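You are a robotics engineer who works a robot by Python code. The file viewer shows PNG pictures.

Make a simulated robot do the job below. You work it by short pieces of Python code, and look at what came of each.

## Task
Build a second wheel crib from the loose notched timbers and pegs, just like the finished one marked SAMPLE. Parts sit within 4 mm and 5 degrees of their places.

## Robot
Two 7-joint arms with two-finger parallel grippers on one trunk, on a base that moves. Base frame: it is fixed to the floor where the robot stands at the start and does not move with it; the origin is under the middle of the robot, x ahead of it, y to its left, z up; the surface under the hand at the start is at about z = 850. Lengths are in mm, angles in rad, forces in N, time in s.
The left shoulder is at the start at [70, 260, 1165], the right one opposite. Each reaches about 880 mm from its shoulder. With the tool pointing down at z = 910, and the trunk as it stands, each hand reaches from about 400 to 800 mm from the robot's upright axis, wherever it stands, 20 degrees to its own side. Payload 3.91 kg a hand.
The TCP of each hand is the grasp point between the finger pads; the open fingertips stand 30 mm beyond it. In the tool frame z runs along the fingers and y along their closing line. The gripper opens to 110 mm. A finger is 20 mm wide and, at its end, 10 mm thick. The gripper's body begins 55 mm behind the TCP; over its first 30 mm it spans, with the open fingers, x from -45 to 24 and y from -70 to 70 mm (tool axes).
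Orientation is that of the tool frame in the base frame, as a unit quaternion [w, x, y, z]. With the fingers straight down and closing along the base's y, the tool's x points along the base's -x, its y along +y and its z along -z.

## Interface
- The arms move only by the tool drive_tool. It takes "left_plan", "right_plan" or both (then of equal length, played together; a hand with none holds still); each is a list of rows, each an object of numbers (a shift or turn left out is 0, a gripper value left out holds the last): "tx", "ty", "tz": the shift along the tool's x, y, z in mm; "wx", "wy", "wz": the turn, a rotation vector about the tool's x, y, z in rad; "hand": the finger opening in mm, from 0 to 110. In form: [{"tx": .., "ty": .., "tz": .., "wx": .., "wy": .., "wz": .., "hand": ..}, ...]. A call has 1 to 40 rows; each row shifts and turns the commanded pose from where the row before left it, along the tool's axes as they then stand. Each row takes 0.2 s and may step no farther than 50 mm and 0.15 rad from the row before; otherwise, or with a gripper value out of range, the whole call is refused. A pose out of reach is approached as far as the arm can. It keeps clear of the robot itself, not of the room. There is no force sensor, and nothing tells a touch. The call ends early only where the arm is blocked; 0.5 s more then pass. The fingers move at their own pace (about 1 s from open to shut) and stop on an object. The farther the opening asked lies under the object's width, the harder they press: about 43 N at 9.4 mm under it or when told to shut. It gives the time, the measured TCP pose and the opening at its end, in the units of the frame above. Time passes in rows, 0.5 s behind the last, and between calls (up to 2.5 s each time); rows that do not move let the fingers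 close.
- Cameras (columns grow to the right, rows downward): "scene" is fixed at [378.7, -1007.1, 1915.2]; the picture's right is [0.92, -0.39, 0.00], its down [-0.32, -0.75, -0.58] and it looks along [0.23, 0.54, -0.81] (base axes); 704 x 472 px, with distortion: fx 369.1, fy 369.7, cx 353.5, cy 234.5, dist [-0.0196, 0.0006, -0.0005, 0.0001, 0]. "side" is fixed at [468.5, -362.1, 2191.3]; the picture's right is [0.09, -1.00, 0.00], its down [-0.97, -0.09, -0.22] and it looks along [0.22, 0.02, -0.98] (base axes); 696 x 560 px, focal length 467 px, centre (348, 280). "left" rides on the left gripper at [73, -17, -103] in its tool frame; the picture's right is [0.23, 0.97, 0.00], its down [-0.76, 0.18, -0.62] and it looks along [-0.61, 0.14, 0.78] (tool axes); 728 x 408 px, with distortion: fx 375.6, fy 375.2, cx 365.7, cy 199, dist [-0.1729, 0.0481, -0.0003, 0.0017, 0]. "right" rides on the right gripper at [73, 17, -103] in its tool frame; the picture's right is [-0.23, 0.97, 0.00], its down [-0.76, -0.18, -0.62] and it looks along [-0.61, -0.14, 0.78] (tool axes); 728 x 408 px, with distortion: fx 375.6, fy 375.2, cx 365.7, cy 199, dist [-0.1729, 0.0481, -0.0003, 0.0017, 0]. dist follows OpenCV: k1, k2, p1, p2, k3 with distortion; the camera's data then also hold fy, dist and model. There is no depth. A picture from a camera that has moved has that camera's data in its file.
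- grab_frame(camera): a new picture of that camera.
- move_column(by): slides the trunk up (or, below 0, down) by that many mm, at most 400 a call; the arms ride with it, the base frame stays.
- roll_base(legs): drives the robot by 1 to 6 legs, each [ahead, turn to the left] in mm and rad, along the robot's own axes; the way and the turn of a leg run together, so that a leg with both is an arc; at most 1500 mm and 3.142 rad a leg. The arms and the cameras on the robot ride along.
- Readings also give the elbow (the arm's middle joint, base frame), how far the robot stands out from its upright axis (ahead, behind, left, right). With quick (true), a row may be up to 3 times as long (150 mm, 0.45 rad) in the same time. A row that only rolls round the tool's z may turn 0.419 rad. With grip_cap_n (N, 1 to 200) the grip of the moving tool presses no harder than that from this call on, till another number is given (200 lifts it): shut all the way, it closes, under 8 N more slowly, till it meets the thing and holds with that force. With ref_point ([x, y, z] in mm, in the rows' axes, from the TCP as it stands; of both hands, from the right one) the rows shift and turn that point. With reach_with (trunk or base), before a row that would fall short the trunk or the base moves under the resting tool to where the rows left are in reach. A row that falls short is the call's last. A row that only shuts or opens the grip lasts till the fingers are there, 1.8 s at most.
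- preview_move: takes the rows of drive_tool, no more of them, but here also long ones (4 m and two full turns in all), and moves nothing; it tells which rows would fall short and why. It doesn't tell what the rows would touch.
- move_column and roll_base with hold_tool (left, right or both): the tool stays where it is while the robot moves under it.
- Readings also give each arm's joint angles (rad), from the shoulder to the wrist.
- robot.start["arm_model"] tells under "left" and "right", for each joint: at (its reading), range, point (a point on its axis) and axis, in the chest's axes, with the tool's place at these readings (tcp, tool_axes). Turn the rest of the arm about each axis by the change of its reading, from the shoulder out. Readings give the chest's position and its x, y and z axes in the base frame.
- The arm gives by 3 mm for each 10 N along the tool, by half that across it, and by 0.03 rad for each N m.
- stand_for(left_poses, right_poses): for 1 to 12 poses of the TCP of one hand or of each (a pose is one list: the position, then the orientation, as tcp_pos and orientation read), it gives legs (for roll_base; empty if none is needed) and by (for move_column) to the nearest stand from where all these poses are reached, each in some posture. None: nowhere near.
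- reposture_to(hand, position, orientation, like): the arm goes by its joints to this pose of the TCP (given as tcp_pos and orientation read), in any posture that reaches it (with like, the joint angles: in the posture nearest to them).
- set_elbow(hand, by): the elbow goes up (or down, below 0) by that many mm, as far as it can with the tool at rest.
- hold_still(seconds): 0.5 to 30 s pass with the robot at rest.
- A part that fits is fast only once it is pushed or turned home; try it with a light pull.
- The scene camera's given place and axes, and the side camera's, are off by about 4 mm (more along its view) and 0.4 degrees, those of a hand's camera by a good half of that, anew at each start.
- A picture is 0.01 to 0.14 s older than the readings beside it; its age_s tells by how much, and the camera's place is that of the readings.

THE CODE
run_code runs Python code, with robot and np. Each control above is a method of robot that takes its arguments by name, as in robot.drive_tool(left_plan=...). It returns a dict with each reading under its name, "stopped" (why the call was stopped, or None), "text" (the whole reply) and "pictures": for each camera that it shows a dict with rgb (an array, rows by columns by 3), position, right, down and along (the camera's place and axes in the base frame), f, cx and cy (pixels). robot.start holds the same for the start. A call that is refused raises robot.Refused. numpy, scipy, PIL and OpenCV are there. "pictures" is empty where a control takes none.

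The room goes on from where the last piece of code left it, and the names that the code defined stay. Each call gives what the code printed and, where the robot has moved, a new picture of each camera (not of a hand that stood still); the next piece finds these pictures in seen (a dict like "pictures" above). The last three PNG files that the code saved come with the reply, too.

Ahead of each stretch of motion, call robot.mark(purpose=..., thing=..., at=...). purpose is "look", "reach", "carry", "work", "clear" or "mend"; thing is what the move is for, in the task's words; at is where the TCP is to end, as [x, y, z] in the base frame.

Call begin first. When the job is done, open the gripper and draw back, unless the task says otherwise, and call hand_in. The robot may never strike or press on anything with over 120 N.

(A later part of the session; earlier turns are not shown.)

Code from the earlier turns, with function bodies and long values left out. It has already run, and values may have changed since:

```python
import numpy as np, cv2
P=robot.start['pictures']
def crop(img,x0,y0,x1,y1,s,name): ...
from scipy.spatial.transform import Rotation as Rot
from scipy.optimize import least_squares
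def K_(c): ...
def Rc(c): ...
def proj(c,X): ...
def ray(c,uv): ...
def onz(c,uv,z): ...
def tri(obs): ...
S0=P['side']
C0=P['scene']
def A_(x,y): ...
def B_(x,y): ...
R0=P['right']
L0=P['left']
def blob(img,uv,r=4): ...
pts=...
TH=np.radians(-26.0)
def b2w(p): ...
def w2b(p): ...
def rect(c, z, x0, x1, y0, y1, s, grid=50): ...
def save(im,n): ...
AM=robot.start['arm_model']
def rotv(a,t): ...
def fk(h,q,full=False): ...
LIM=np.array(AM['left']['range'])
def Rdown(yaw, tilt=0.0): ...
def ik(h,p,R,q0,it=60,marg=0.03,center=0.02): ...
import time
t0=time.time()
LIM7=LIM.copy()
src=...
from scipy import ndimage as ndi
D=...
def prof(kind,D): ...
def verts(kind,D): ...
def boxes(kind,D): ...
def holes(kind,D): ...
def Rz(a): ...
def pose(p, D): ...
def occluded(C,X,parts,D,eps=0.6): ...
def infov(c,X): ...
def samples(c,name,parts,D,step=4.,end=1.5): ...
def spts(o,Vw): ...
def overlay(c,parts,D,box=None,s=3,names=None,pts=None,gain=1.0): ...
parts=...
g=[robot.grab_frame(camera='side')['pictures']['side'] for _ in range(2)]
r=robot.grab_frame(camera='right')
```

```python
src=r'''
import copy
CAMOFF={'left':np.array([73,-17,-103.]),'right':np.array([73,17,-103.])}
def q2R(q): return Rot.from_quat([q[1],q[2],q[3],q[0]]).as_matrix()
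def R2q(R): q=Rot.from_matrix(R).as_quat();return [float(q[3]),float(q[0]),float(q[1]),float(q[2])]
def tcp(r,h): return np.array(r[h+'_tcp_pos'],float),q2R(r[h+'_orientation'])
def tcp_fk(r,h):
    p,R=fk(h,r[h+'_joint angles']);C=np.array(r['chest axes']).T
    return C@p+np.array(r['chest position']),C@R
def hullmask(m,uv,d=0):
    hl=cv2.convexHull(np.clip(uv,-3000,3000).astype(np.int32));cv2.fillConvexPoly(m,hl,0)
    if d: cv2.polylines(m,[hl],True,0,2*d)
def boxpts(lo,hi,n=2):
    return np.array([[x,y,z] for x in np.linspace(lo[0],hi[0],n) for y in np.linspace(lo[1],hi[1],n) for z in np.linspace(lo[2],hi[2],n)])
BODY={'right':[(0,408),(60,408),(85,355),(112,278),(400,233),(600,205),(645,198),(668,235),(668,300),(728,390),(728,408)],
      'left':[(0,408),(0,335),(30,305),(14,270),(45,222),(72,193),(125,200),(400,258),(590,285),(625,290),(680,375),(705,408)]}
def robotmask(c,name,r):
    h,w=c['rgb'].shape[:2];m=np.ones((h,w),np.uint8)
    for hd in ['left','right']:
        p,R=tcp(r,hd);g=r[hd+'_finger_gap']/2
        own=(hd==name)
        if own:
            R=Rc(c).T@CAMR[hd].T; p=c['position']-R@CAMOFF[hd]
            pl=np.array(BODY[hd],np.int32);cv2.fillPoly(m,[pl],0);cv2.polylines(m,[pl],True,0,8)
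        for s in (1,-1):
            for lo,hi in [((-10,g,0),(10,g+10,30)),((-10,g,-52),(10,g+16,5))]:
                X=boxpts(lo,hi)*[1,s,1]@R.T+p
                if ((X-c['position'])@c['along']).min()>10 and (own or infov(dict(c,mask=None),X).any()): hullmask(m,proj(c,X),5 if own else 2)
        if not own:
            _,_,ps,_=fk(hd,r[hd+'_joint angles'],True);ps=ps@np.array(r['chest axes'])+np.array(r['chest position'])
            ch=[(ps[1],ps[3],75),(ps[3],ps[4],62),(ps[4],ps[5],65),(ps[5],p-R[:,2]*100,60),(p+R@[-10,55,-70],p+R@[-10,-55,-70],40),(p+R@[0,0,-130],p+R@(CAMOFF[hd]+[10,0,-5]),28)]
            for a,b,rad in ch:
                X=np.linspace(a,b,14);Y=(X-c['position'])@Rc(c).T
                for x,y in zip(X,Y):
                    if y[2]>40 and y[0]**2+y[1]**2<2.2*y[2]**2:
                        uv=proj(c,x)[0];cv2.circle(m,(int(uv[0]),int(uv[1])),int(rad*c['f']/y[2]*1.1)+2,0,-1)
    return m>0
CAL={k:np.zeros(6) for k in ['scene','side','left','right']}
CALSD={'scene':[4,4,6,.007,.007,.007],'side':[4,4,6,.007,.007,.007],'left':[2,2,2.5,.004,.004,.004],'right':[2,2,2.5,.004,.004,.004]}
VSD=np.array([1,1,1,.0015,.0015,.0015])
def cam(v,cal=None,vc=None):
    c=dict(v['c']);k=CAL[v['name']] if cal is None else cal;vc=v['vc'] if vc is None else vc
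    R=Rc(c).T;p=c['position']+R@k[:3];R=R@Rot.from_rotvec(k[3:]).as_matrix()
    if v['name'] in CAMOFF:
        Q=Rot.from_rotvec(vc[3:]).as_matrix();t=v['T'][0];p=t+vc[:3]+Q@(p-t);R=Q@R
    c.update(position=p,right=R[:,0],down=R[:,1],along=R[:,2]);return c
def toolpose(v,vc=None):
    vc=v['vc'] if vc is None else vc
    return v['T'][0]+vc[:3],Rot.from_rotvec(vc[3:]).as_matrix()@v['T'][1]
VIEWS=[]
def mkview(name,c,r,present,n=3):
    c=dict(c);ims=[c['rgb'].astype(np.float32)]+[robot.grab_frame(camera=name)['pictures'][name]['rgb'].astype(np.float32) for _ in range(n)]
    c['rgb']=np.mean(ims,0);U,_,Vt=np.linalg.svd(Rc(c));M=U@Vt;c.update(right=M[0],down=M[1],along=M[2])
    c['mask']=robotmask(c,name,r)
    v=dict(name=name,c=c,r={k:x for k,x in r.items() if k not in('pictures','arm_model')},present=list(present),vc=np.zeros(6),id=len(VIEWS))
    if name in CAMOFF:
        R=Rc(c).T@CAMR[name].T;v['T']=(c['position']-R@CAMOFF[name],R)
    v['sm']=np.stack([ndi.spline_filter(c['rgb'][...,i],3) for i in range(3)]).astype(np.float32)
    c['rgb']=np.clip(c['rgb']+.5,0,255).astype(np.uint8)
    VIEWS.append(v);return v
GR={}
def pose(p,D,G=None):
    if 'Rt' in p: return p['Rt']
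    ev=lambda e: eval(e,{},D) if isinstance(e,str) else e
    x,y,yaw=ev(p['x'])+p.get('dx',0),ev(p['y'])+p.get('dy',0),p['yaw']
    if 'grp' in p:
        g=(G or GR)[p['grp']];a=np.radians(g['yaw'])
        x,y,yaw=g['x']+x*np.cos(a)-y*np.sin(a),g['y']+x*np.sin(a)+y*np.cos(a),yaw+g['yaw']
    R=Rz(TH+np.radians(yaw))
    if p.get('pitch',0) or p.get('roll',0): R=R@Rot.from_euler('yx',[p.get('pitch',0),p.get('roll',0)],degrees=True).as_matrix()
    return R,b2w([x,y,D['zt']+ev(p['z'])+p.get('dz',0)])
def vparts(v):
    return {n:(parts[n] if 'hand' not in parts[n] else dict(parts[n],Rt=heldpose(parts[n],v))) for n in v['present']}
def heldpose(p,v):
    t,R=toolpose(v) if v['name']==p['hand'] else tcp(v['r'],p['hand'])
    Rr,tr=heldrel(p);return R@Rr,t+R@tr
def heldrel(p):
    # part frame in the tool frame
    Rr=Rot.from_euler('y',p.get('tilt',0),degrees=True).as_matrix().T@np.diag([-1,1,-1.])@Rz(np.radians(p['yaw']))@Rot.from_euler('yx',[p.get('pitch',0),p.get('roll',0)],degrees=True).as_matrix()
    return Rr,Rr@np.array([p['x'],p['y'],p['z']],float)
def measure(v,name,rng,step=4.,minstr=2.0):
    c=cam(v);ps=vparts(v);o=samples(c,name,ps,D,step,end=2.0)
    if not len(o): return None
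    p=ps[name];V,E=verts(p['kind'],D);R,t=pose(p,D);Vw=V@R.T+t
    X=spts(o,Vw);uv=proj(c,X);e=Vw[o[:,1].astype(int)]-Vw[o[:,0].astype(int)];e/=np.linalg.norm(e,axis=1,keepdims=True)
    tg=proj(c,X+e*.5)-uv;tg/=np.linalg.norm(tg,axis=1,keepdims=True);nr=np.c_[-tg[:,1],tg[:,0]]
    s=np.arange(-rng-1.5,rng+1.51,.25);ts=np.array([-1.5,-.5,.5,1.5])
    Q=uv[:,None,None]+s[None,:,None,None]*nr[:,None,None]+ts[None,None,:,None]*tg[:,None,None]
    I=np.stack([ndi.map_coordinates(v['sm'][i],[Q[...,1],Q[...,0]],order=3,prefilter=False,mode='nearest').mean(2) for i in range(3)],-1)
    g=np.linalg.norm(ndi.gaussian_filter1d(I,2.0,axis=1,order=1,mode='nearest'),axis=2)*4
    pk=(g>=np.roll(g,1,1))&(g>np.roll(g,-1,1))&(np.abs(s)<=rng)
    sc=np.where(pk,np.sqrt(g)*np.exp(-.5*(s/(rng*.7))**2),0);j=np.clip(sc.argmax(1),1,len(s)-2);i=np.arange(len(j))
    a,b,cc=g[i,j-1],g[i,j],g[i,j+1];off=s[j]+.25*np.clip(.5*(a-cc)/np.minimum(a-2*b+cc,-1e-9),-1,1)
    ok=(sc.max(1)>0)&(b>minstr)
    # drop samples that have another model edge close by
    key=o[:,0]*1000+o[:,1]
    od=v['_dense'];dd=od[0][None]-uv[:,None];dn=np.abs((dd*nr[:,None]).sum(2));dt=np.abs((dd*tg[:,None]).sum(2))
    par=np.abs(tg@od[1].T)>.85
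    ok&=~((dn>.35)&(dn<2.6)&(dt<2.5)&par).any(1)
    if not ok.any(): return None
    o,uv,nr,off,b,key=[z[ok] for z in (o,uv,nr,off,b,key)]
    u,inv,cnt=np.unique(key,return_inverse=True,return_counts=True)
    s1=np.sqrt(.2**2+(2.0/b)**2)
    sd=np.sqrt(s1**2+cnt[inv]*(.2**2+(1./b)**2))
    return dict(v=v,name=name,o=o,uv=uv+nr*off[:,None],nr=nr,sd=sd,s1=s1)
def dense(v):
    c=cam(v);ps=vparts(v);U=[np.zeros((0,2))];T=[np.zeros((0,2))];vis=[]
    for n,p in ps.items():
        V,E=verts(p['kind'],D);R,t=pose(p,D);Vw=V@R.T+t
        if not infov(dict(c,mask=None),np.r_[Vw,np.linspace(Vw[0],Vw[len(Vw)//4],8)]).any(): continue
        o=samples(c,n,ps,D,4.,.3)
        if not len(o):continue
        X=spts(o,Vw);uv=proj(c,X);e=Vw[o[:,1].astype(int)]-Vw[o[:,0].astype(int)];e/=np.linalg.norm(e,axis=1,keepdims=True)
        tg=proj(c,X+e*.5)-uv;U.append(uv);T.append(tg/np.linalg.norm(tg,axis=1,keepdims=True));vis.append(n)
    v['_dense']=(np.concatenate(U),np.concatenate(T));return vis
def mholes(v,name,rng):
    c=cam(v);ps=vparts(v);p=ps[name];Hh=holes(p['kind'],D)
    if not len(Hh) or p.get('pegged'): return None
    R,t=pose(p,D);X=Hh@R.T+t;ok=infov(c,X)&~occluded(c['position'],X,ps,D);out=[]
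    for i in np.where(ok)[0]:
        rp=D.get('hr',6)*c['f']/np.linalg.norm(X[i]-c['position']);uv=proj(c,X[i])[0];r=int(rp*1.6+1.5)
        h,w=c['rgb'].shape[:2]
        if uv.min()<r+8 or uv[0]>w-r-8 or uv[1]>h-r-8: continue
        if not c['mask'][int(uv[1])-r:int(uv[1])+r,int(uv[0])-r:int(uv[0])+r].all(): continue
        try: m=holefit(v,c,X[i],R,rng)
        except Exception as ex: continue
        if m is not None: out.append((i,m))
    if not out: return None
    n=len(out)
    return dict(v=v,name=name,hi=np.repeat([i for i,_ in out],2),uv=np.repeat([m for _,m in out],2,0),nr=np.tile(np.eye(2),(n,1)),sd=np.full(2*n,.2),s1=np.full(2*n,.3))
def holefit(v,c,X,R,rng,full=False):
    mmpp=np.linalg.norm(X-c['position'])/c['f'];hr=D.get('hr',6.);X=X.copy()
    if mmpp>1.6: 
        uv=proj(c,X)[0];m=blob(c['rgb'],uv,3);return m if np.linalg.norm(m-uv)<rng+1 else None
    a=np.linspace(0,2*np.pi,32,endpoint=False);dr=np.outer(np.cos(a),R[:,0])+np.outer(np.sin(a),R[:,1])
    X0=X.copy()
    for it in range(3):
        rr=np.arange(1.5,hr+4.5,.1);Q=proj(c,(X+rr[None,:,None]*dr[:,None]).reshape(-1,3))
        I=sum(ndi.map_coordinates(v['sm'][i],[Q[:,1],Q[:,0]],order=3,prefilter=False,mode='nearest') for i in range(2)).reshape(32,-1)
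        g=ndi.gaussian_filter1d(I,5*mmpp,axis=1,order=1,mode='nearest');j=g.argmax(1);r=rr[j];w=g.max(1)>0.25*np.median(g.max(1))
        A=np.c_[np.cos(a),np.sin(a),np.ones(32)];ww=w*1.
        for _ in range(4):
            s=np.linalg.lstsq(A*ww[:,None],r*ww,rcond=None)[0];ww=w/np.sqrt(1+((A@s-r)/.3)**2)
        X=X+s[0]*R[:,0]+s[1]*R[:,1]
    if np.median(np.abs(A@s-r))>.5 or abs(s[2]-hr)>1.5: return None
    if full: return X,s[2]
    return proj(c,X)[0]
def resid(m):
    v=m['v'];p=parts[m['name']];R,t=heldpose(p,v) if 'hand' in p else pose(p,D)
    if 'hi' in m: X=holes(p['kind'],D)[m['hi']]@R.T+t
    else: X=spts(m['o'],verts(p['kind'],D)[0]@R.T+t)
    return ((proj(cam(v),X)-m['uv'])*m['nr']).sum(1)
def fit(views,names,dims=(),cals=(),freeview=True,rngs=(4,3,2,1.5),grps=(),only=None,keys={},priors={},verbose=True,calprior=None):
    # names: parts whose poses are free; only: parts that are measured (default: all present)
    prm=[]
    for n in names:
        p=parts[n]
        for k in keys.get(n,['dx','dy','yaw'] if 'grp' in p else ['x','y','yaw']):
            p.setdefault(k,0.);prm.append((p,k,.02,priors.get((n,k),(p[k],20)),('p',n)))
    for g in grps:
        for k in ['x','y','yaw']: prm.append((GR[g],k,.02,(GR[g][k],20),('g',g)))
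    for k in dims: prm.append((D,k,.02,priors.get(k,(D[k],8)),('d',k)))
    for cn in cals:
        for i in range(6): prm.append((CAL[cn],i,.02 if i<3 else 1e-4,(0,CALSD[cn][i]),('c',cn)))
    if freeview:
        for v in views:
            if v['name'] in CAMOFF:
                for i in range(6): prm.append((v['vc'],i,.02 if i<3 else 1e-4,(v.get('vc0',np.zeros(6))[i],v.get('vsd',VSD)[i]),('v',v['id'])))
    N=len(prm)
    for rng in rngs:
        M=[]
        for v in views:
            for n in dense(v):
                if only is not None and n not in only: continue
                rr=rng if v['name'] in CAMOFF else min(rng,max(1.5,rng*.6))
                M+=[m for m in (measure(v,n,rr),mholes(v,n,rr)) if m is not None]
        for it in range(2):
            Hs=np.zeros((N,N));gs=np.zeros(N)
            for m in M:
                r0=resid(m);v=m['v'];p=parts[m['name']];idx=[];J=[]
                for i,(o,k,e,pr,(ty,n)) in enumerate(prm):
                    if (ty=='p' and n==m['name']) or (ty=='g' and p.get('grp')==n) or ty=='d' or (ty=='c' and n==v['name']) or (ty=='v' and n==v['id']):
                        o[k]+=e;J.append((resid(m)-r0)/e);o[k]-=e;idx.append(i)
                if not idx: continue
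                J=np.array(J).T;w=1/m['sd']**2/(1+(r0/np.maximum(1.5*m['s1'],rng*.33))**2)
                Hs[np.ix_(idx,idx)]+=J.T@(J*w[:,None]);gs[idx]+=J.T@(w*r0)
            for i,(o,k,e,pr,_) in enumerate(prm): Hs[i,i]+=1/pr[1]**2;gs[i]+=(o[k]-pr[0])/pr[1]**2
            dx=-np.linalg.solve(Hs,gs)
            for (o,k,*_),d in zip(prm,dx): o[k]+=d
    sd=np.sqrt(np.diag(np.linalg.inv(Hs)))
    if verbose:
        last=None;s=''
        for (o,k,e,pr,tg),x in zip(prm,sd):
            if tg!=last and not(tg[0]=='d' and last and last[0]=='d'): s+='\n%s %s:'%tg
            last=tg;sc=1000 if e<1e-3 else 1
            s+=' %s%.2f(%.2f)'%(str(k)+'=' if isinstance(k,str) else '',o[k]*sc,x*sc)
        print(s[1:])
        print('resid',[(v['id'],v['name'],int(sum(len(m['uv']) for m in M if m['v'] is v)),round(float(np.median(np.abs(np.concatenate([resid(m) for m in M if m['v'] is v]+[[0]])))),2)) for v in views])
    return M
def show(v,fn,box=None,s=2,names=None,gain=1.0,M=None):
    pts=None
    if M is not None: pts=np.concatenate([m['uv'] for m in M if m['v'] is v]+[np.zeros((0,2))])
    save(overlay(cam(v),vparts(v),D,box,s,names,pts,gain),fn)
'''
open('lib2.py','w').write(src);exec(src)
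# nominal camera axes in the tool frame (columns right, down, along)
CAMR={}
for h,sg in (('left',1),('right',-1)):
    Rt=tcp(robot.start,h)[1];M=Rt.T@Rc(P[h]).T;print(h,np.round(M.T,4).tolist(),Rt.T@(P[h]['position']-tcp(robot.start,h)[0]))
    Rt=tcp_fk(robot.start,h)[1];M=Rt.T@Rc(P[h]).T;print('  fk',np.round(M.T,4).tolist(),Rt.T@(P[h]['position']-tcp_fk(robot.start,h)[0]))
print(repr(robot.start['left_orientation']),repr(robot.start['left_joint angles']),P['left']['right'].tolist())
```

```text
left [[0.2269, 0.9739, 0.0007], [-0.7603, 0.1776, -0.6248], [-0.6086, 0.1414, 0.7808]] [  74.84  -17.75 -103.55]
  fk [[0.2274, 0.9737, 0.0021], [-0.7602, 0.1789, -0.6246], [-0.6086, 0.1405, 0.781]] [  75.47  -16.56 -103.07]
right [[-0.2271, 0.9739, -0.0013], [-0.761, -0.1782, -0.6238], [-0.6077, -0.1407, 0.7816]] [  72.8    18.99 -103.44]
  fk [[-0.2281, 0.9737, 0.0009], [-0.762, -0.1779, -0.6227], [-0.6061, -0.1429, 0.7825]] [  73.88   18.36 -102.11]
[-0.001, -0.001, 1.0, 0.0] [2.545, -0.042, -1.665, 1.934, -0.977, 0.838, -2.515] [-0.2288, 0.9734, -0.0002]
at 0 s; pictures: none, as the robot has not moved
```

```python
for h,sg in (('left',1),('right',-1)):
    a=np.radians(13.12)*sg;b=np.radians(38.62)
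    rt=np.array([np.sin(a),np.cos(a),0]);al=np.array([-np.cos(a)*np.sin(b),np.sin(a)*np.sin(b),np.cos(b)]);CAMR[h]=np.array([rt,np.cross(al,rt),al]).T
    CAMOFF[h]=np.array([73.2,-17.1*sg,-103.]);print(np.round(CAMR[h].T,4).tolist())
def camT(c,h):
    U,_,Vt=np.linalg.svd(Rc(c).T@CAMR[h].T);R=U@Vt;return c['position']-R@CAMOFF[h],R
def avgT(Ts,w=None):
    return np.average([t for t,_ in Ts],0,w),Rot.from_matrix([R for _,R in Ts]).mean(w).as_matrix()
def mkview(name,c,r,present,n=2):
    c=dict(c);ims=[c['rgb'].astype(np.float32)]+[robot.grab_frame(camera=name)['pictures'][name]['rgb'].astype(np.float32) for _ in range(n)]
    c['rgb']=np.mean(ims,0);U,_,Vt=np.linalg.svd(Rc(c));M=U@Vt;c.update(right=M[0],down=M[1],along=M[2])
    v=dict(name=name,c=c,r={k:x for k,x in r.items() if k not in('pictures','arm_model')},present=list(present),vc=np.zeros(6),id=len(VIEWS))
    if name in CAMOFF:
        v['Ts']=[camT(c,name),tcp(r,name),tcp_fk(r,name)]
        t,R=v['T']=avgT(v['Ts'][:2]);M=R@CAMR[name]
        c.update(position=t+R@CAMOFF[name],right=M[:,0],down=M[:,1],along=M[:,2])
    c['mask']=robotmask(c,name,r)
    v['sm']=np.stack([ndi.spline_filter(c['rgb'][...,i],3) for i in range(3)]).astype(np.float32)
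    c['rgb']=np.clip(c['rgb']+.5,0,255).astype(np.uint8)
    VIEWS.append(v);return v
# crib layout in its own frame (x toward the wall, y along the light timbers)
def cribparts(pre,g):
    o={}
    for s,n in ((-1,'n'),(1,'f')):
        o[pre+'1'+n]=dict(kind='sill',x='%d*sr'%s,y=0,yaw=90.,z='0',grp=g)
        o[pre+'3'+n]=dict(kind='light',x='%d*sr'%s,y=0,yaw=90.,z='2*(H-2*nd)',grp=g)
        o[pre+'5'+n]=dict(kind='bearer',x='%d*sr'%s,y=0,yaw=90.,z='4*(H-2*nd)',grp=g)
    for s,n in ((-1,'r'),(1,'l')):
        o[pre+'2'+n]=dict(kind='red',x=0,y='%d*sl'%s,yaw=0.,z='H-2*nd',grp=g)
        o[pre+'4'+n]=dict(kind='red',x=0,y='%d*sl'%s,yaw=0.,z='3*(H-2*nd)',grp=g)
        o[pre+'C'+n]=dict(kind='curb',x=0,y='%d*hs'%s,yaw=0.,z='4*(H-2*nd)+H-rd-cd',grp=g)
    for i in range(4): o[pre+'P%d'%i]=dict(kind='plank',x=0,y='%.1f*pp'%(i-1.5),yaw=0.,z='4*(H-2*nd)+H-rd-pd',grp=g)
    return o
D['pp']=51.
GR['S']=dict(x=1075.,y=57.,yaw=0.)
parts.update(cribparts('s','S'))
for k in ('sCr','sCl'): parts[k]['pegged']=True
NOW=list(parts)
vS=mkview('side',S0,robot.start,NOW);vC=mkview('scene',C0,robot.start,NOW);vR=mkview('right',R0,robot.start,NOW);vL=mkview('left',L0,robot.start,NOW)
# coarse start for the scene camera from the holes
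def f(x):
    c=cam(vC,cal=x);res=[]
    for n,pn,i in (('l1','B1',1),('l2','B1',0),('y1','Y1',1),('y2','Y1',0),('m1','B2',0),('m2','B2',1)):
        R,t=pose(parts[pn],D);res+=list(proj(c,holes(parts[pn]['kind'],D)[i]@R.T+t)[0]-pts[n]['C'])
    return np.r_[np.array(res)/.4,x/np.array(CALSD['scene'])]
s=least_squares(f,np.zeros(6),x_scale=CALSD['scene']);print(s.x*[1,1,1,1e3,1e3,1e3],s.fun);CAL['scene'][:]=s.x
show(vC,'a.png',(290,90,530,430),4);show(vS,'b.png',(280,100,500,290),5);show(vL,'c.png')
```

```text
[[0.227, 0.9739, 0.0], [-0.7609, 0.1773, -0.6242], [-0.6079, 0.1417, 0.7813]]
[[-0.227, 0.9739, 0.0], [-0.7609, -0.1773, -0.6242], [-0.6079, -0.1417, 0.7813]]
[ 3.26  1.76  3.65 -9.65  7.11 -3.64] [-0.1   0.64  0.15 -0.64  0.04  1.05 -0.66 -1.29  1.07  0.09 -0.38  0.36  0.82  0.44  0.61 -1.38  1.02 -0.52]
at 0 s; pictures: a.png, b.png, c.png
```

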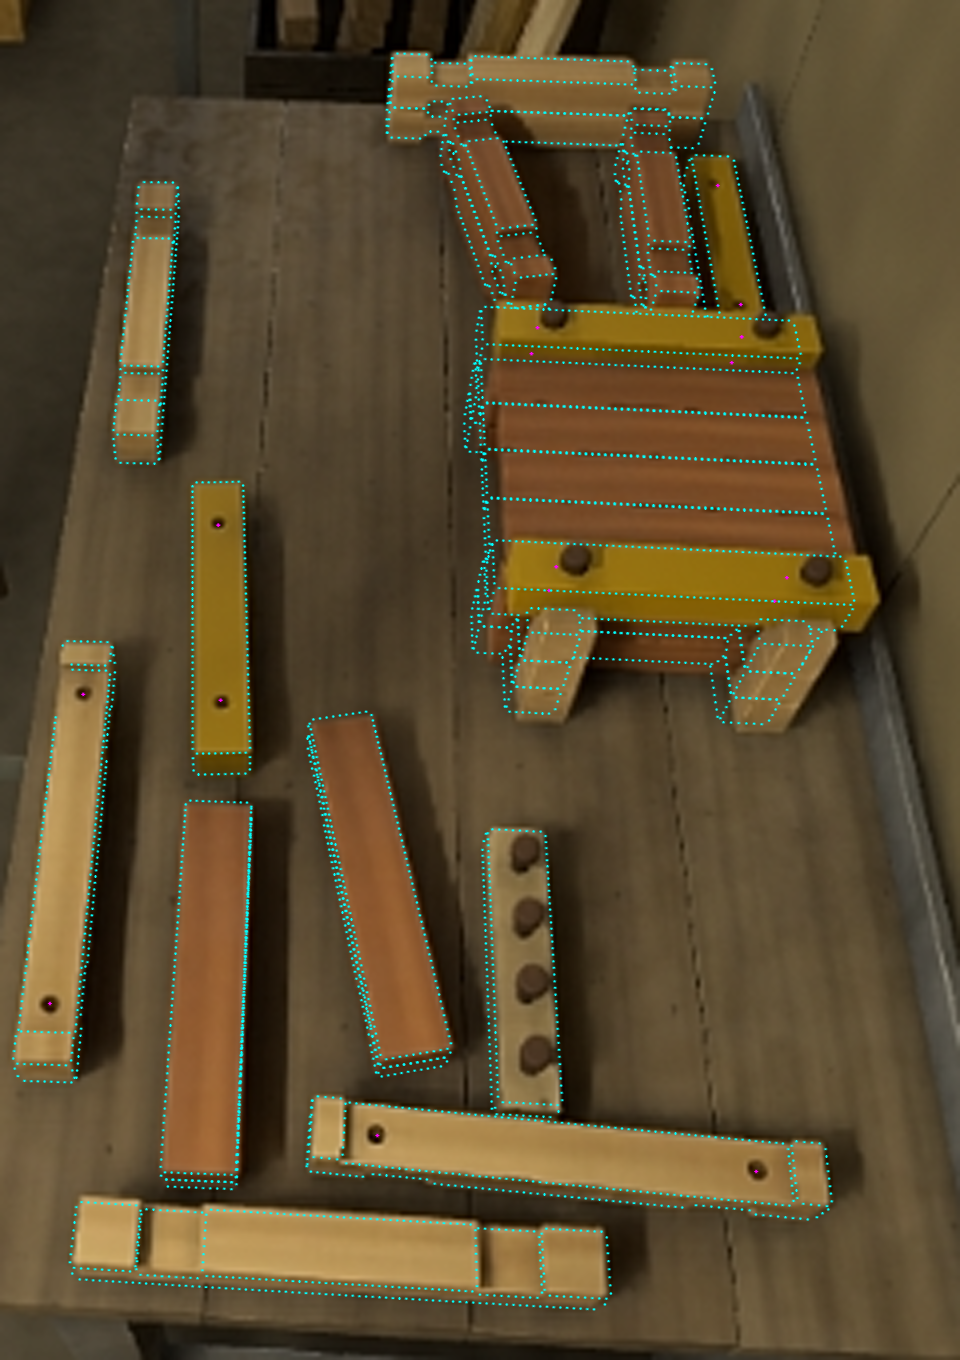

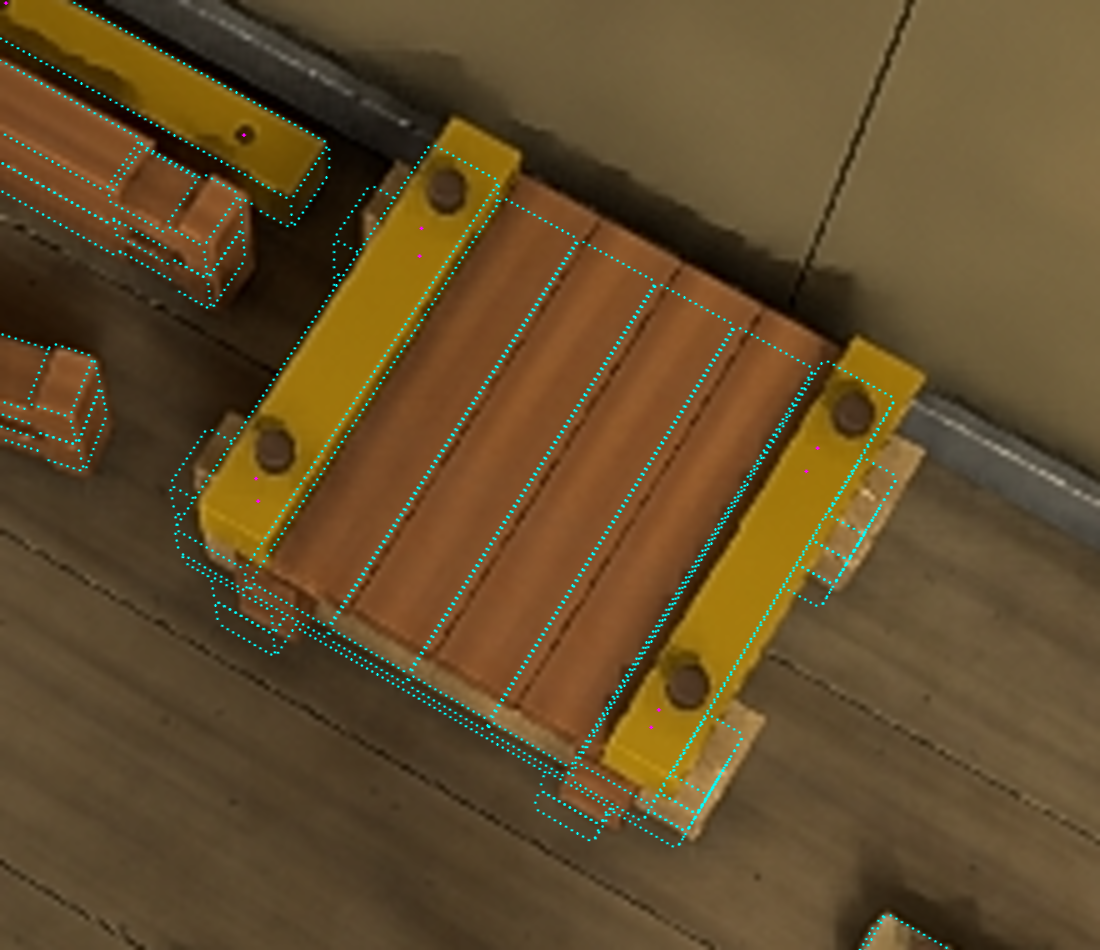

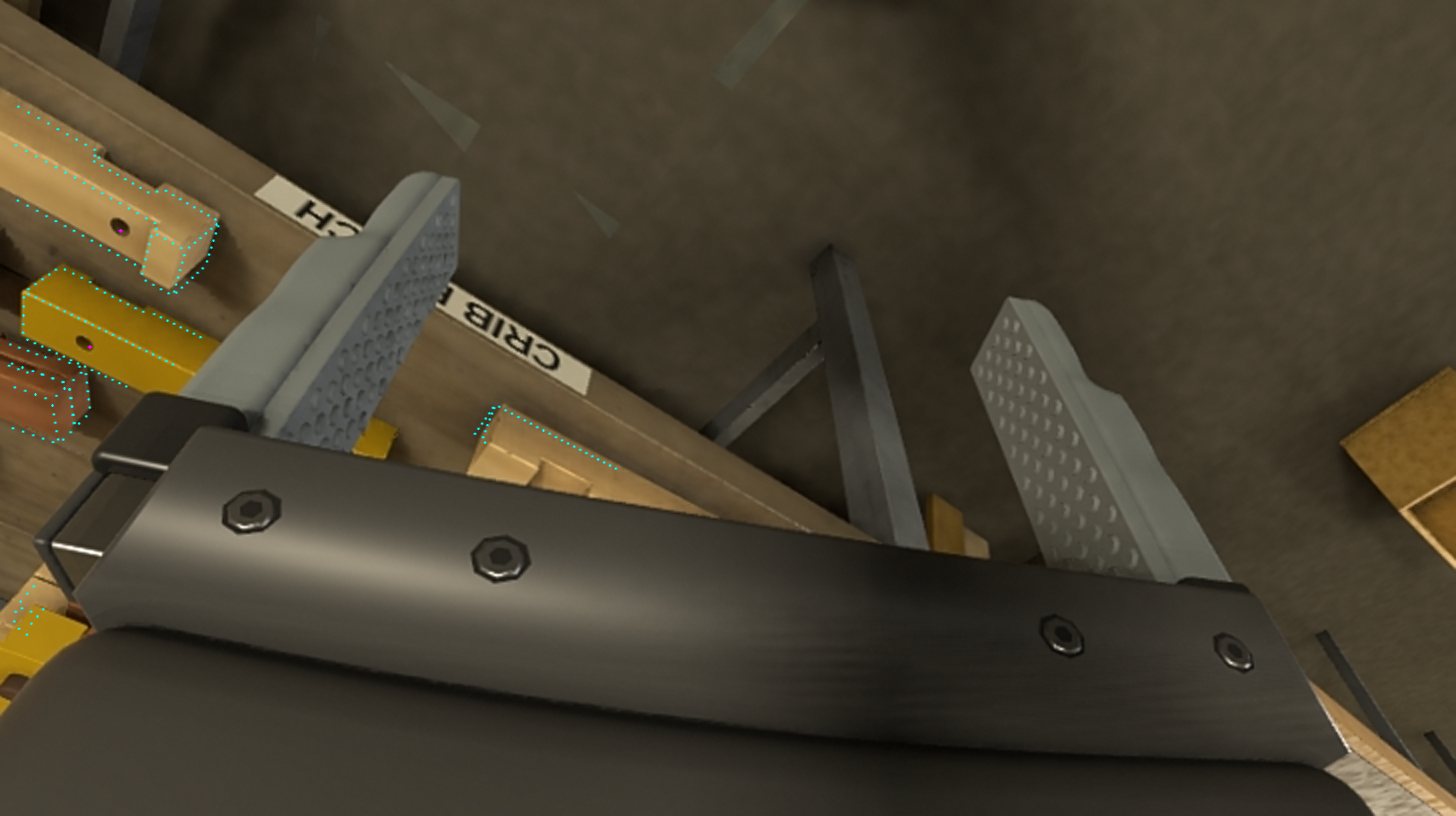

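```python
loose=[n for n in parts if n[0]!='s']
for n in ('R1b','R1t','R2b','R2t'): parts[n]['y']-=3
t0=time.time()
V0=[vS,vC,vR,vL]
M=fit(V0,loose,dims=['zt'],cals=['scene','side','left','right'],only=loose,rngs=(6,4),verbose=False,priors={'zt':(850,4)})
dims=['zt','Ll','Lr','W','H','sl','sr','nw','nd','rl','rd','hs','Lp','Wp','Hp','pd','Wc','Hc','cd','Lk','Wk','Hk']
M=fit(V0,loose,dims=dims,cals=['scene','side','left','right'],only=loose,rngs=(3,2,1.5,1.5),priors={'zt':(850,4)})
print(time.time()-t0)
GR['S'].update(x=1090,y=50)
show(vC,'a.png',(290,90,530,430),4);show(vS,'b.png',(160,50,480,290),4);show(vR,'c.png',(0,0,728,300))
```

```text
p SA: x=629.65(1.92) y=307.26(2.04) yaw=91.71(0.16)
p SB: x=834.15(1.99) y=-541.99(2.04) yaw=-0.34(0.14)
p B1: x=622.45(1.54) y=-263.95(1.51) yaw=91.42(0.13)
p B2: x=985.49(2.23) y=-474.58(2.08) yaw=-2.34(0.14)
p P1b: x=741.93(1.73) y=-364.12(1.77) yaw=89.41(0.18)
p P1t: x=737.59(1.72) y=-365.70(1.68) yaw=91.40(0.16)
p P2b: x=857.89(1.91) y=-281.74(1.76) yaw=102.13(0.20)
p P2t: x=857.01(1.91) y=-282.31(1.71) yaw=101.88(0.21)
p Y1: x=724.49(1.70) y=-49.80(1.57) yaw=94.72(0.17)
p Y2: x=1208.85(3.17) y=428.46(2.83) yaw=91.01(0.29)
p R1b: x=972.33(2.63) y=444.83(2.64) yaw=101.99(0.24)
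p R1t: x=972.26(2.61) y=446.18(2.60) yaw=102.07(0.19)
p R2b: x=1136.11(3.00) y=433.81(2.80) yaw=90.08(0.27)
p R2t: x=1135.71(2.96) y=434.09(2.75) yaw=89.90(0.21)
p Lb: x=1036.50(3.10) y=636.57(3.14) yaw=1.14(0.22)
p Lt: x=1036.84(3.05) y=637.30(3.14) yaw=1.07(0.19)
p K: x=964.77(2.19) y=-343.00(2.01) yaw=89.90(0.34)
d zt: zt=847.43(2.08) Ll=340.95(1.06) Lr=270.52(1.07) W=39.84(0.15) H=43.50(0.22) sl=110.22(0.37) sr=90.42(0.33) nw=41.36(0.28) nd=10.72(0.16) rl=300.67(0.95) rd=7.73(0.22) hs=127.98(0.41) Lp=271.32(0.88) Wp=51.99(0.28) Hp=19.14(0.18) pd=5.01(0.36) Wc=43.65(0.32) Hc=38.32(0.30) cd=5.28(0.41) Lk=207.96(2.33) Wk=41.22(0.71) Hk=32.25(2.52)
c scene: 2.72(2.33) 1.03(1.81) 2.14(3.12) -8.94(0.90) 5.98(1.73) -1.59(2.08)
c side: 1.53(2.12) 2.08(2.39) 0.54(3.06) 0.67(1.60) -2.60(1.45) 0.94(2.25)
c left: -0.27(1.62) 0.70(1.56) 1.79(1.78) 0.61(2.23) 1.06(2.30) -2.96(2.17)
c right: -0.01(1.49) -0.33(1.45) -3.65(1.67) 0.01(1.56) -0.42(1.92) 1.35(2.11)
v 2: -0.42(0.95) 0.10(0.94) 0.41(0.95) 0.06(1.40) -0.05(1.40) -0.18(1.43)
v 3: 0.32(0.96) 0.01(0.96) -0.12(0.95) -0.16(1.42) 0.11(1.43) 0.43(1.43)
resid [(0, 'side', 600, 0.13), (1, 'scene', 419, 0.13), (2, 'right', 858, 0.19), (3, 'left', 158, 0.22)]
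23.809879302978516
at 0 s; pictures: a.png, b.png, c.png
```

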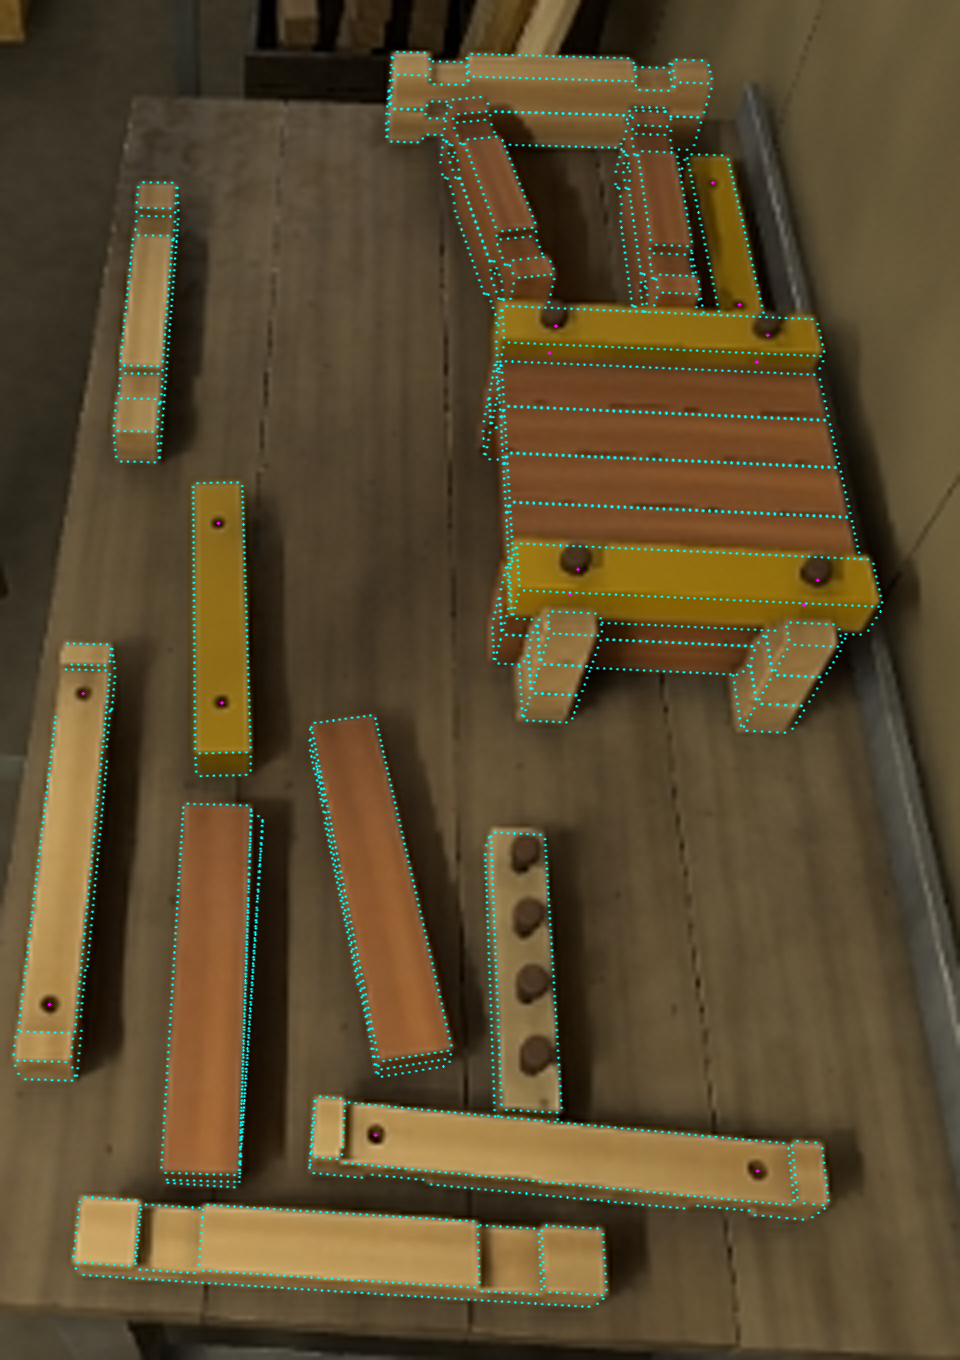

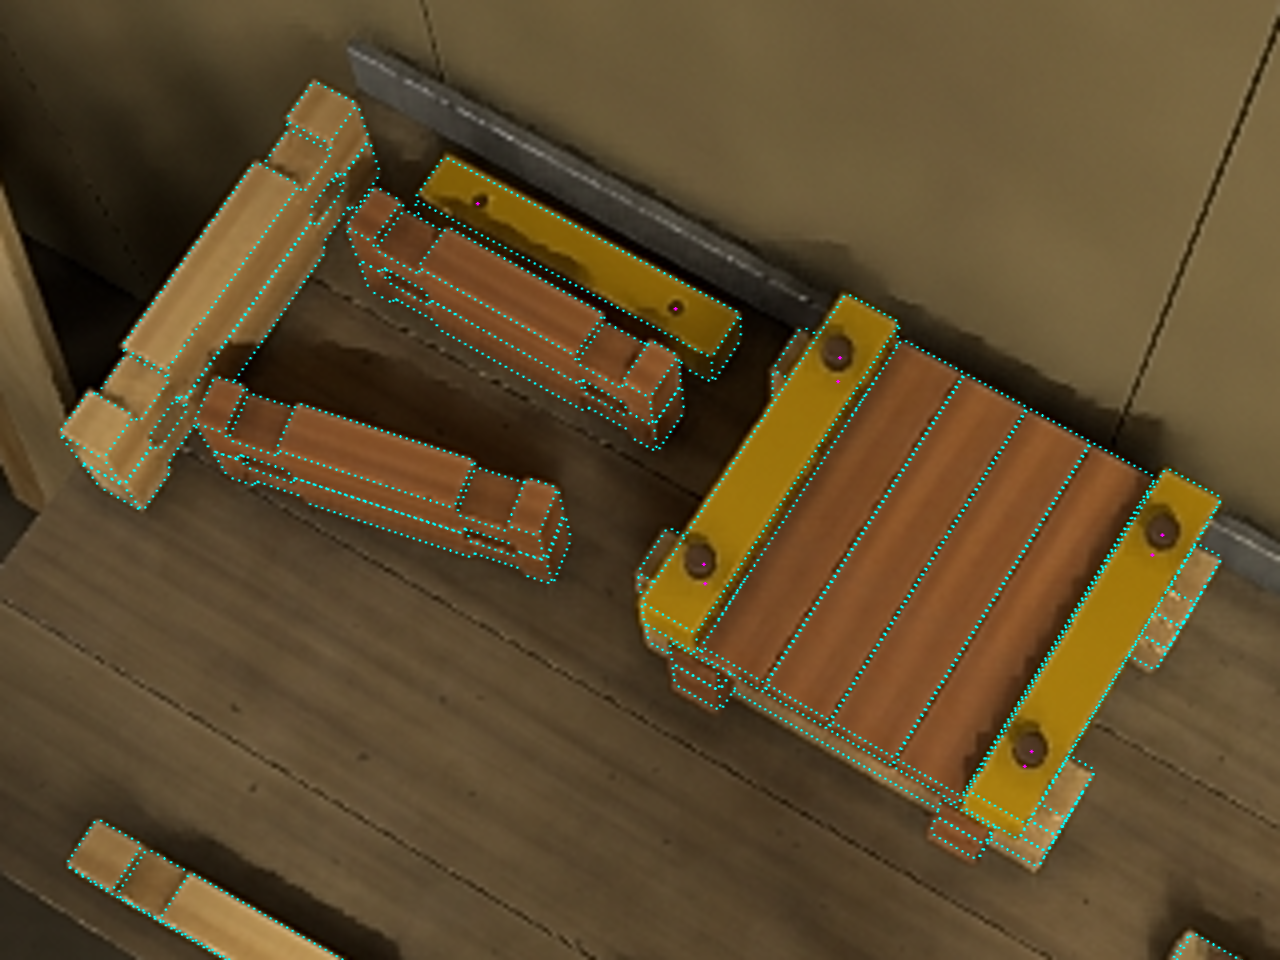

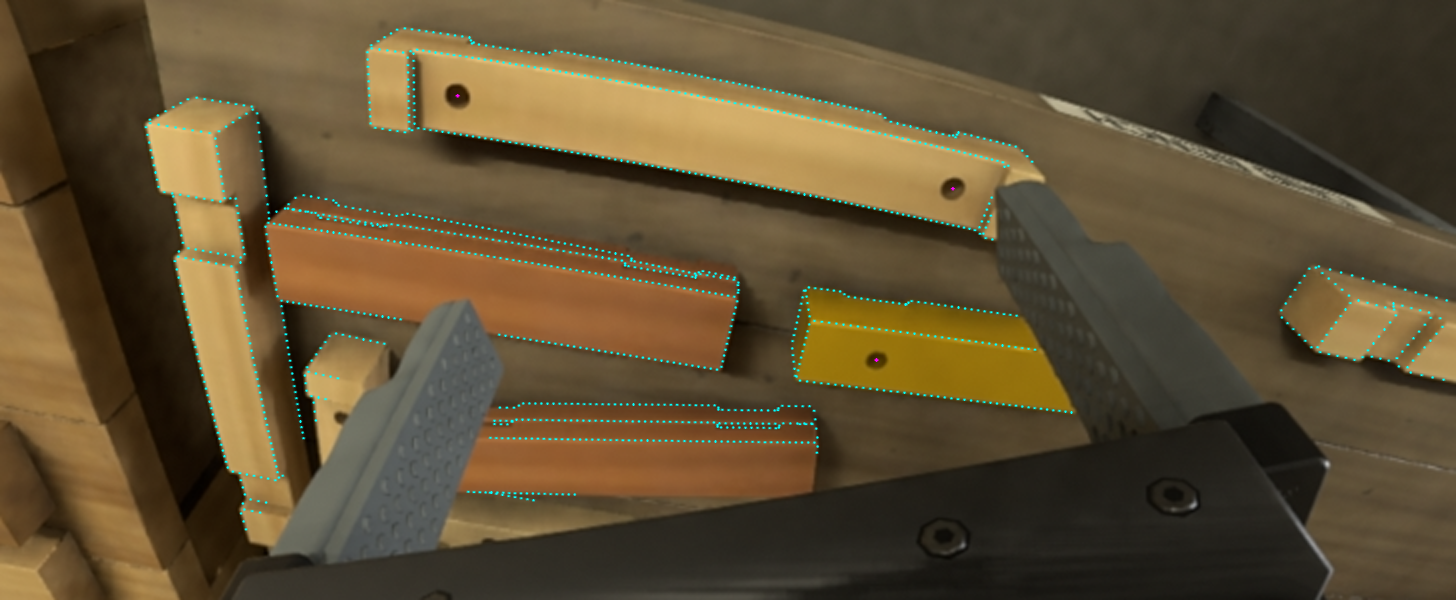

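```python
parts['P1b'].update(x=parts['P1t']['x'],y=parts['P1t']['y'],yaw=parts['P1t']['yaw'])
D['pp']=52.5
M=fit(V0,[],grps=['S'],only=[n for n in parts if n[0]=='s'],rngs=(4,3),freeview=False,verbose=False)
M=fit(V0,loose,dims=dims+['pp'],grps=['S'],cals=['scene','side','left','right'],rngs=(2,1.5,1.5),priors={'zt':(850,4)})
cS,cC,cL,cR=cam(vS),cam(vC),cam(vL),cam(vR)
print('rail top ends',[w2b(tri([(cS,a),(cC,b)])[0]) for a,b in [((248,61.5),(477.5,111.5)),((612,260),(550.5,426))]])
print('table corners',w2b(onz(cS,[(122,243),(497,475)],D['zt'])),w2b(onz(cC,[(323.5,114),(275.5,415)],D['zt'])))
print('leg foot',w2b(onz(cL,[(406,133),(415,122),(425,128)],0)))
crop(vS['c']['rgb'],0,0,348,280,4,'a.png');crop(vC['c']['rgb'],400,0,704,472,3,'b.png')
```

```text
p SA: x=629.32(1.88) y=307.09(2.00) yaw=91.72(0.15)
p SB: x=833.91(1.94) y=-541.81(2.02) yaw=-0.32(0.14)
p B1: x=622.21(1.51) y=-263.93(1.49) yaw=91.43(0.13)
p B2: x=985.14(2.18) y=-474.41(2.05) yaw=-2.32(0.14)
p P1b: x=738.49(1.69) y=-365.12(1.70) yaw=91.51(0.16)
p P1t: x=737.17(1.68) y=-365.58(1.66) yaw=91.40(0.16)
p P2b: x=857.72(1.88) y=-281.74(1.72) yaw=102.22(0.21)
p P2t: x=856.30(1.87) y=-282.31(1.69) yaw=101.85(0.20)
p Y1: x=724.21(1.66) y=-49.86(1.53) yaw=94.76(0.16)
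p Y2: x=1208.26(3.08) y=427.95(2.75) yaw=90.78(0.28)
p R1b: x=971.91(2.56) y=444.82(2.56) yaw=101.98(0.23)
p R1t: x=971.51(2.55) y=445.43(2.53) yaw=102.09(0.19)
p R2b: x=1135.24(2.91) y=433.36(2.72) yaw=90.10(0.25)
p R2t: x=1134.64(2.88) y=433.39(2.67) yaw=89.93(0.20)
p Lb: x=1035.50(3.01) y=635.92(3.04) yaw=1.10(0.21)
p Lt: x=1035.97(2.96) y=636.32(3.04) yaw=1.04(0.18)
p K: x=964.51(2.14) y=-342.77(1.99) yaw=89.94(0.34)
g S: x=1085.26(2.41) y=50.03(1.98) yaw=-0.16(0.14)
d zt: zt=847.38(2.06) Ll=340.88(1.04) Lr=270.42(0.94) W=39.68(0.15) H=43.77(0.21) sl=110.20(0.36) sr=90.37(0.30) nw=41.18(0.27) nd=10.31(0.10) rl=300.56(0.94) rd=7.65(0.21) hs=127.95(0.40) Lp=271.07(0.86) Wp=52.16(0.27) Hp=19.48(0.17) pd=5.38(0.29) Wc=43.70(0.27) Hc=38.60(0.27) cd=5.38(0.34) Lk=208.25(2.30) Wk=41.20(0.71) Hk=31.94(2.49) pp=52.19(0.28)
c scene: 3.19(2.23) 0.58(1.70) 2.30(3.08) -9.22(0.72) 5.35(1.60) -1.36(1.96)
c side: 1.95(1.91) 0.24(2.16) 1.17(3.04) -0.96(1.29) -3.01(1.22) 0.86(2.20)
c left: 0.01(1.61) 0.60(1.55) 1.88(1.76) 0.58(2.14) 0.42(2.19) -2.83(2.16)
c right: 0.04(1.48) -0.45(1.44) -3.88(1.66) -0.16(1.55) -0.31(1.90) 1.16(2.09)
v 2: -0.46(0.94) 0.12(0.94) 0.41(0.95) 0.05(1.40) -0.08(1.40) -0.16(1.43)
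v 3: 0.30(0.95) 0.07(0.96) -0.14(0.95) -0.23(1.42) 0.08(1.42) 0.35(1.43)
resid [(0, 'side', 953, 0.17), (1, 'scene', 691, 0.18), (2, 'right', 881, 0.19), (3, 'left', 166, 0.26)]
rail top ends [array([1269.15,  676.64,  889.94]), array([1268.67, -581.29,  900.91])]
table corners [[ 577.88  676.94  847.38]
 [ 583.48 -585.35  847.38]] [[ 578.99  673.26  847.38]
 [ 576.42 -582.37  847.38]]
leg foot [[679.47 604.61   0.  ]
 [623.5  598.69   0.  ]
 [617.37 645.36   0.  ]]
at 0 s; pictures: a.png, b.png
```

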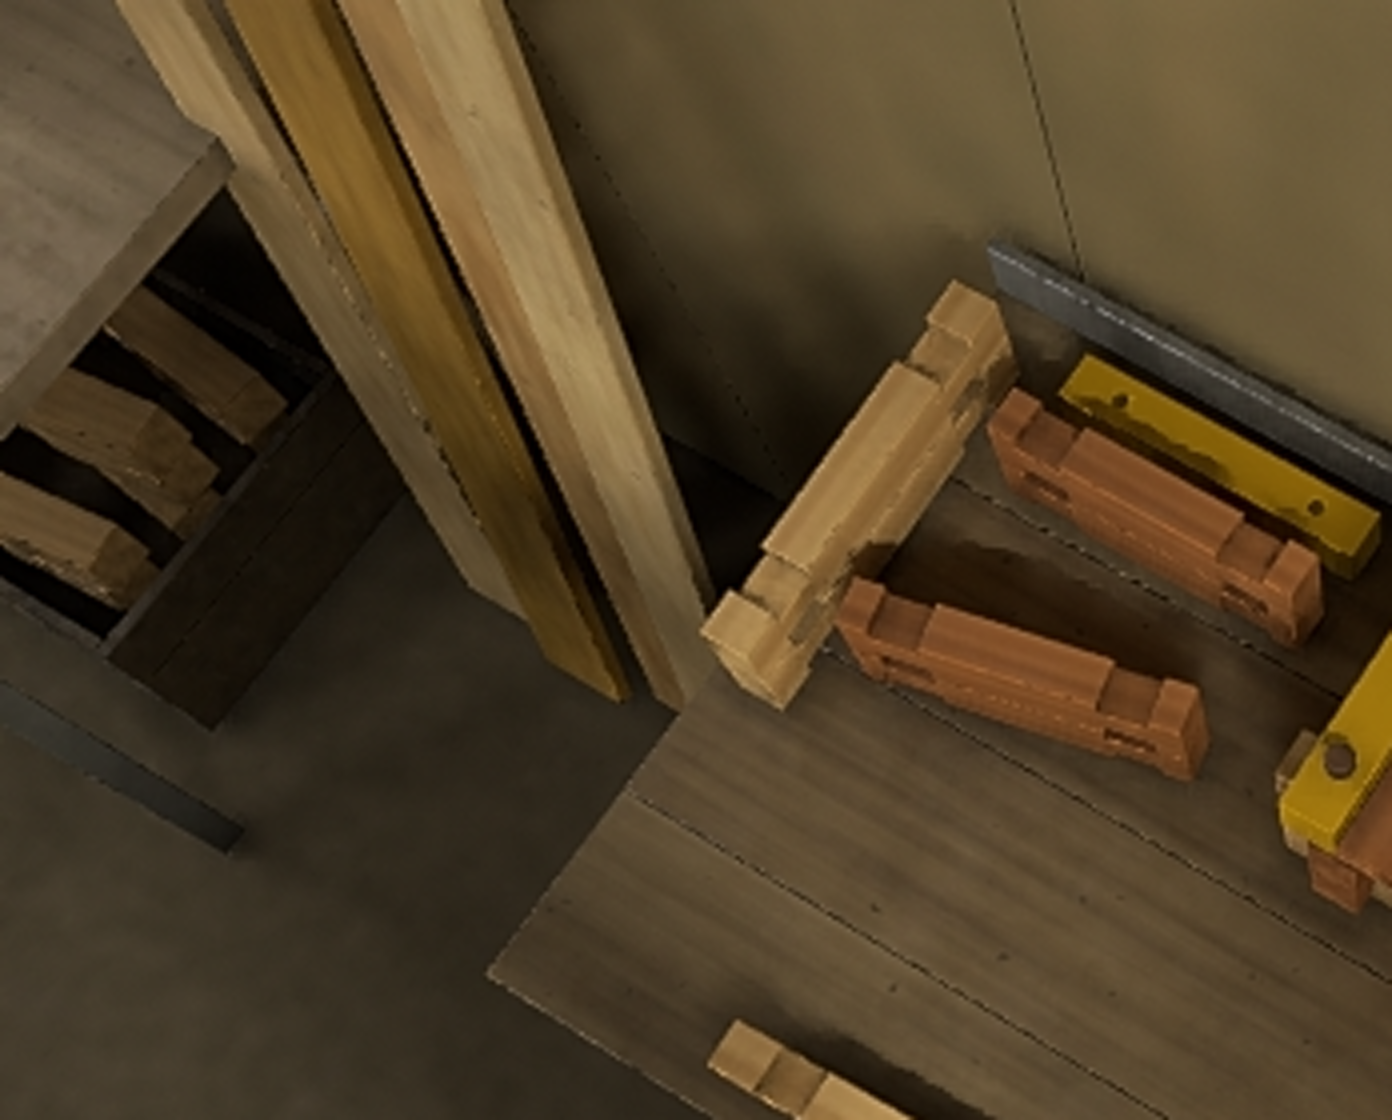

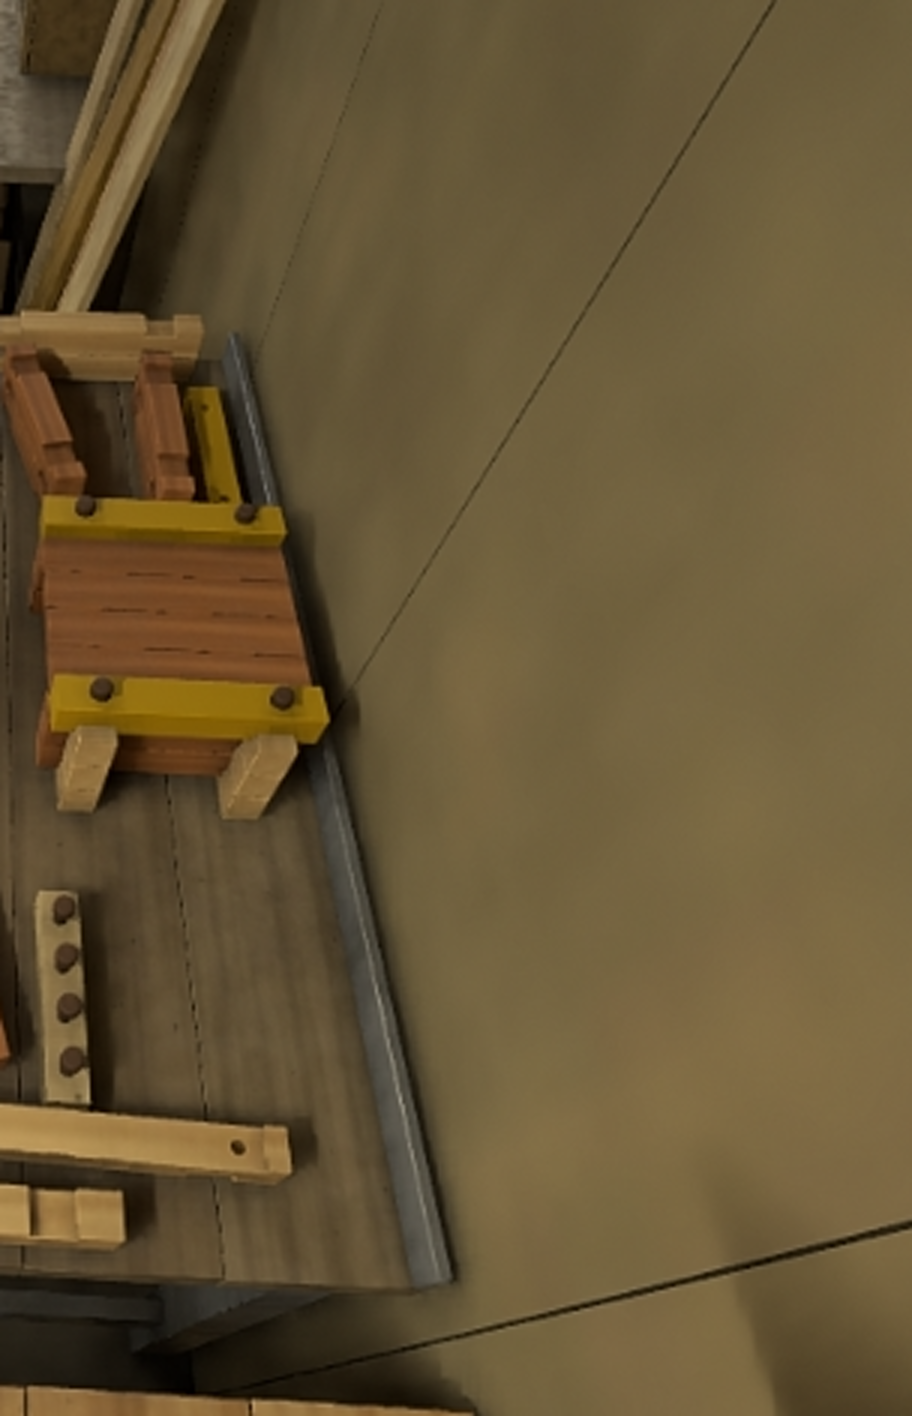

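```python
def plane(c,a,b):
    d=ray(c,[a,b]);n=np.cross(d[0],d[1]);return n/np.linalg.norm(n),c['position']
n1,p1=plane(cS,(500,0),(441.5,158));n2,p2=plane(cC,(657.5,0),(514,236))
for z in (900,1200,1500): print('seam',w2b(np.linalg.solve(np.array([n1,n2,[0,0,1]]),[n1@p1,n2@p2,z])))
print('wall foot',w2b(onz(cS,[(168,110),(195,124)],0)))
print('boards',w2b(onz(cS,[(156,175),(170,177),(117,146)],0)))
print('chest top', onz(cC,[(61,188),(133,169),(126,95)],1260),onz(cC,[(61,188),(133,169),(126,95)],1300))
im=overlay(cC,{},D,(0,40,300,380),4,gain=1.8,pts=np.concatenate([proj(cC,np.linspace([x,y,900],[x,y,1300],9)) for x,y in ((150,-150),(150,150),(100,0))]));save(im,'a.png')
im=overlay(cS,{},D,(0,400,400,560),4,gain=1.8,pts=np.concatenate([proj(cS,np.linspace([x,y,900],[x,y,1300],9)) for x,y in ((150,-150),(150,150),(100,0))]));save(im,'b.png')
```

```text
seam [1286.02  -13.7   900.  ]
seam [1287.27   -8.52 1200.  ]
seam [1288.53   -3.33 1500.  ]
wall foot [[1281.91 1418.76    0.  ]
 [1289.15 1250.52    0.  ]]
boards [[ 952.81 1253.14    0.  ]
 [ 980.88 1185.99    0.  ]
 [ 978.27 1520.91    0.  ]]
chest top [[ -27.59 -191.8  1260.  ]
 [ 137.57 -193.34 1260.  ]
 [ 139.44  137.86 1260.  ]] [[  -2.5  -241.77 1300.  ]
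 [ 152.54 -243.21 1300.  ]
 [ 154.3    67.69 1300.  ]]
at 0 s; pictures: a.png, b.png
```

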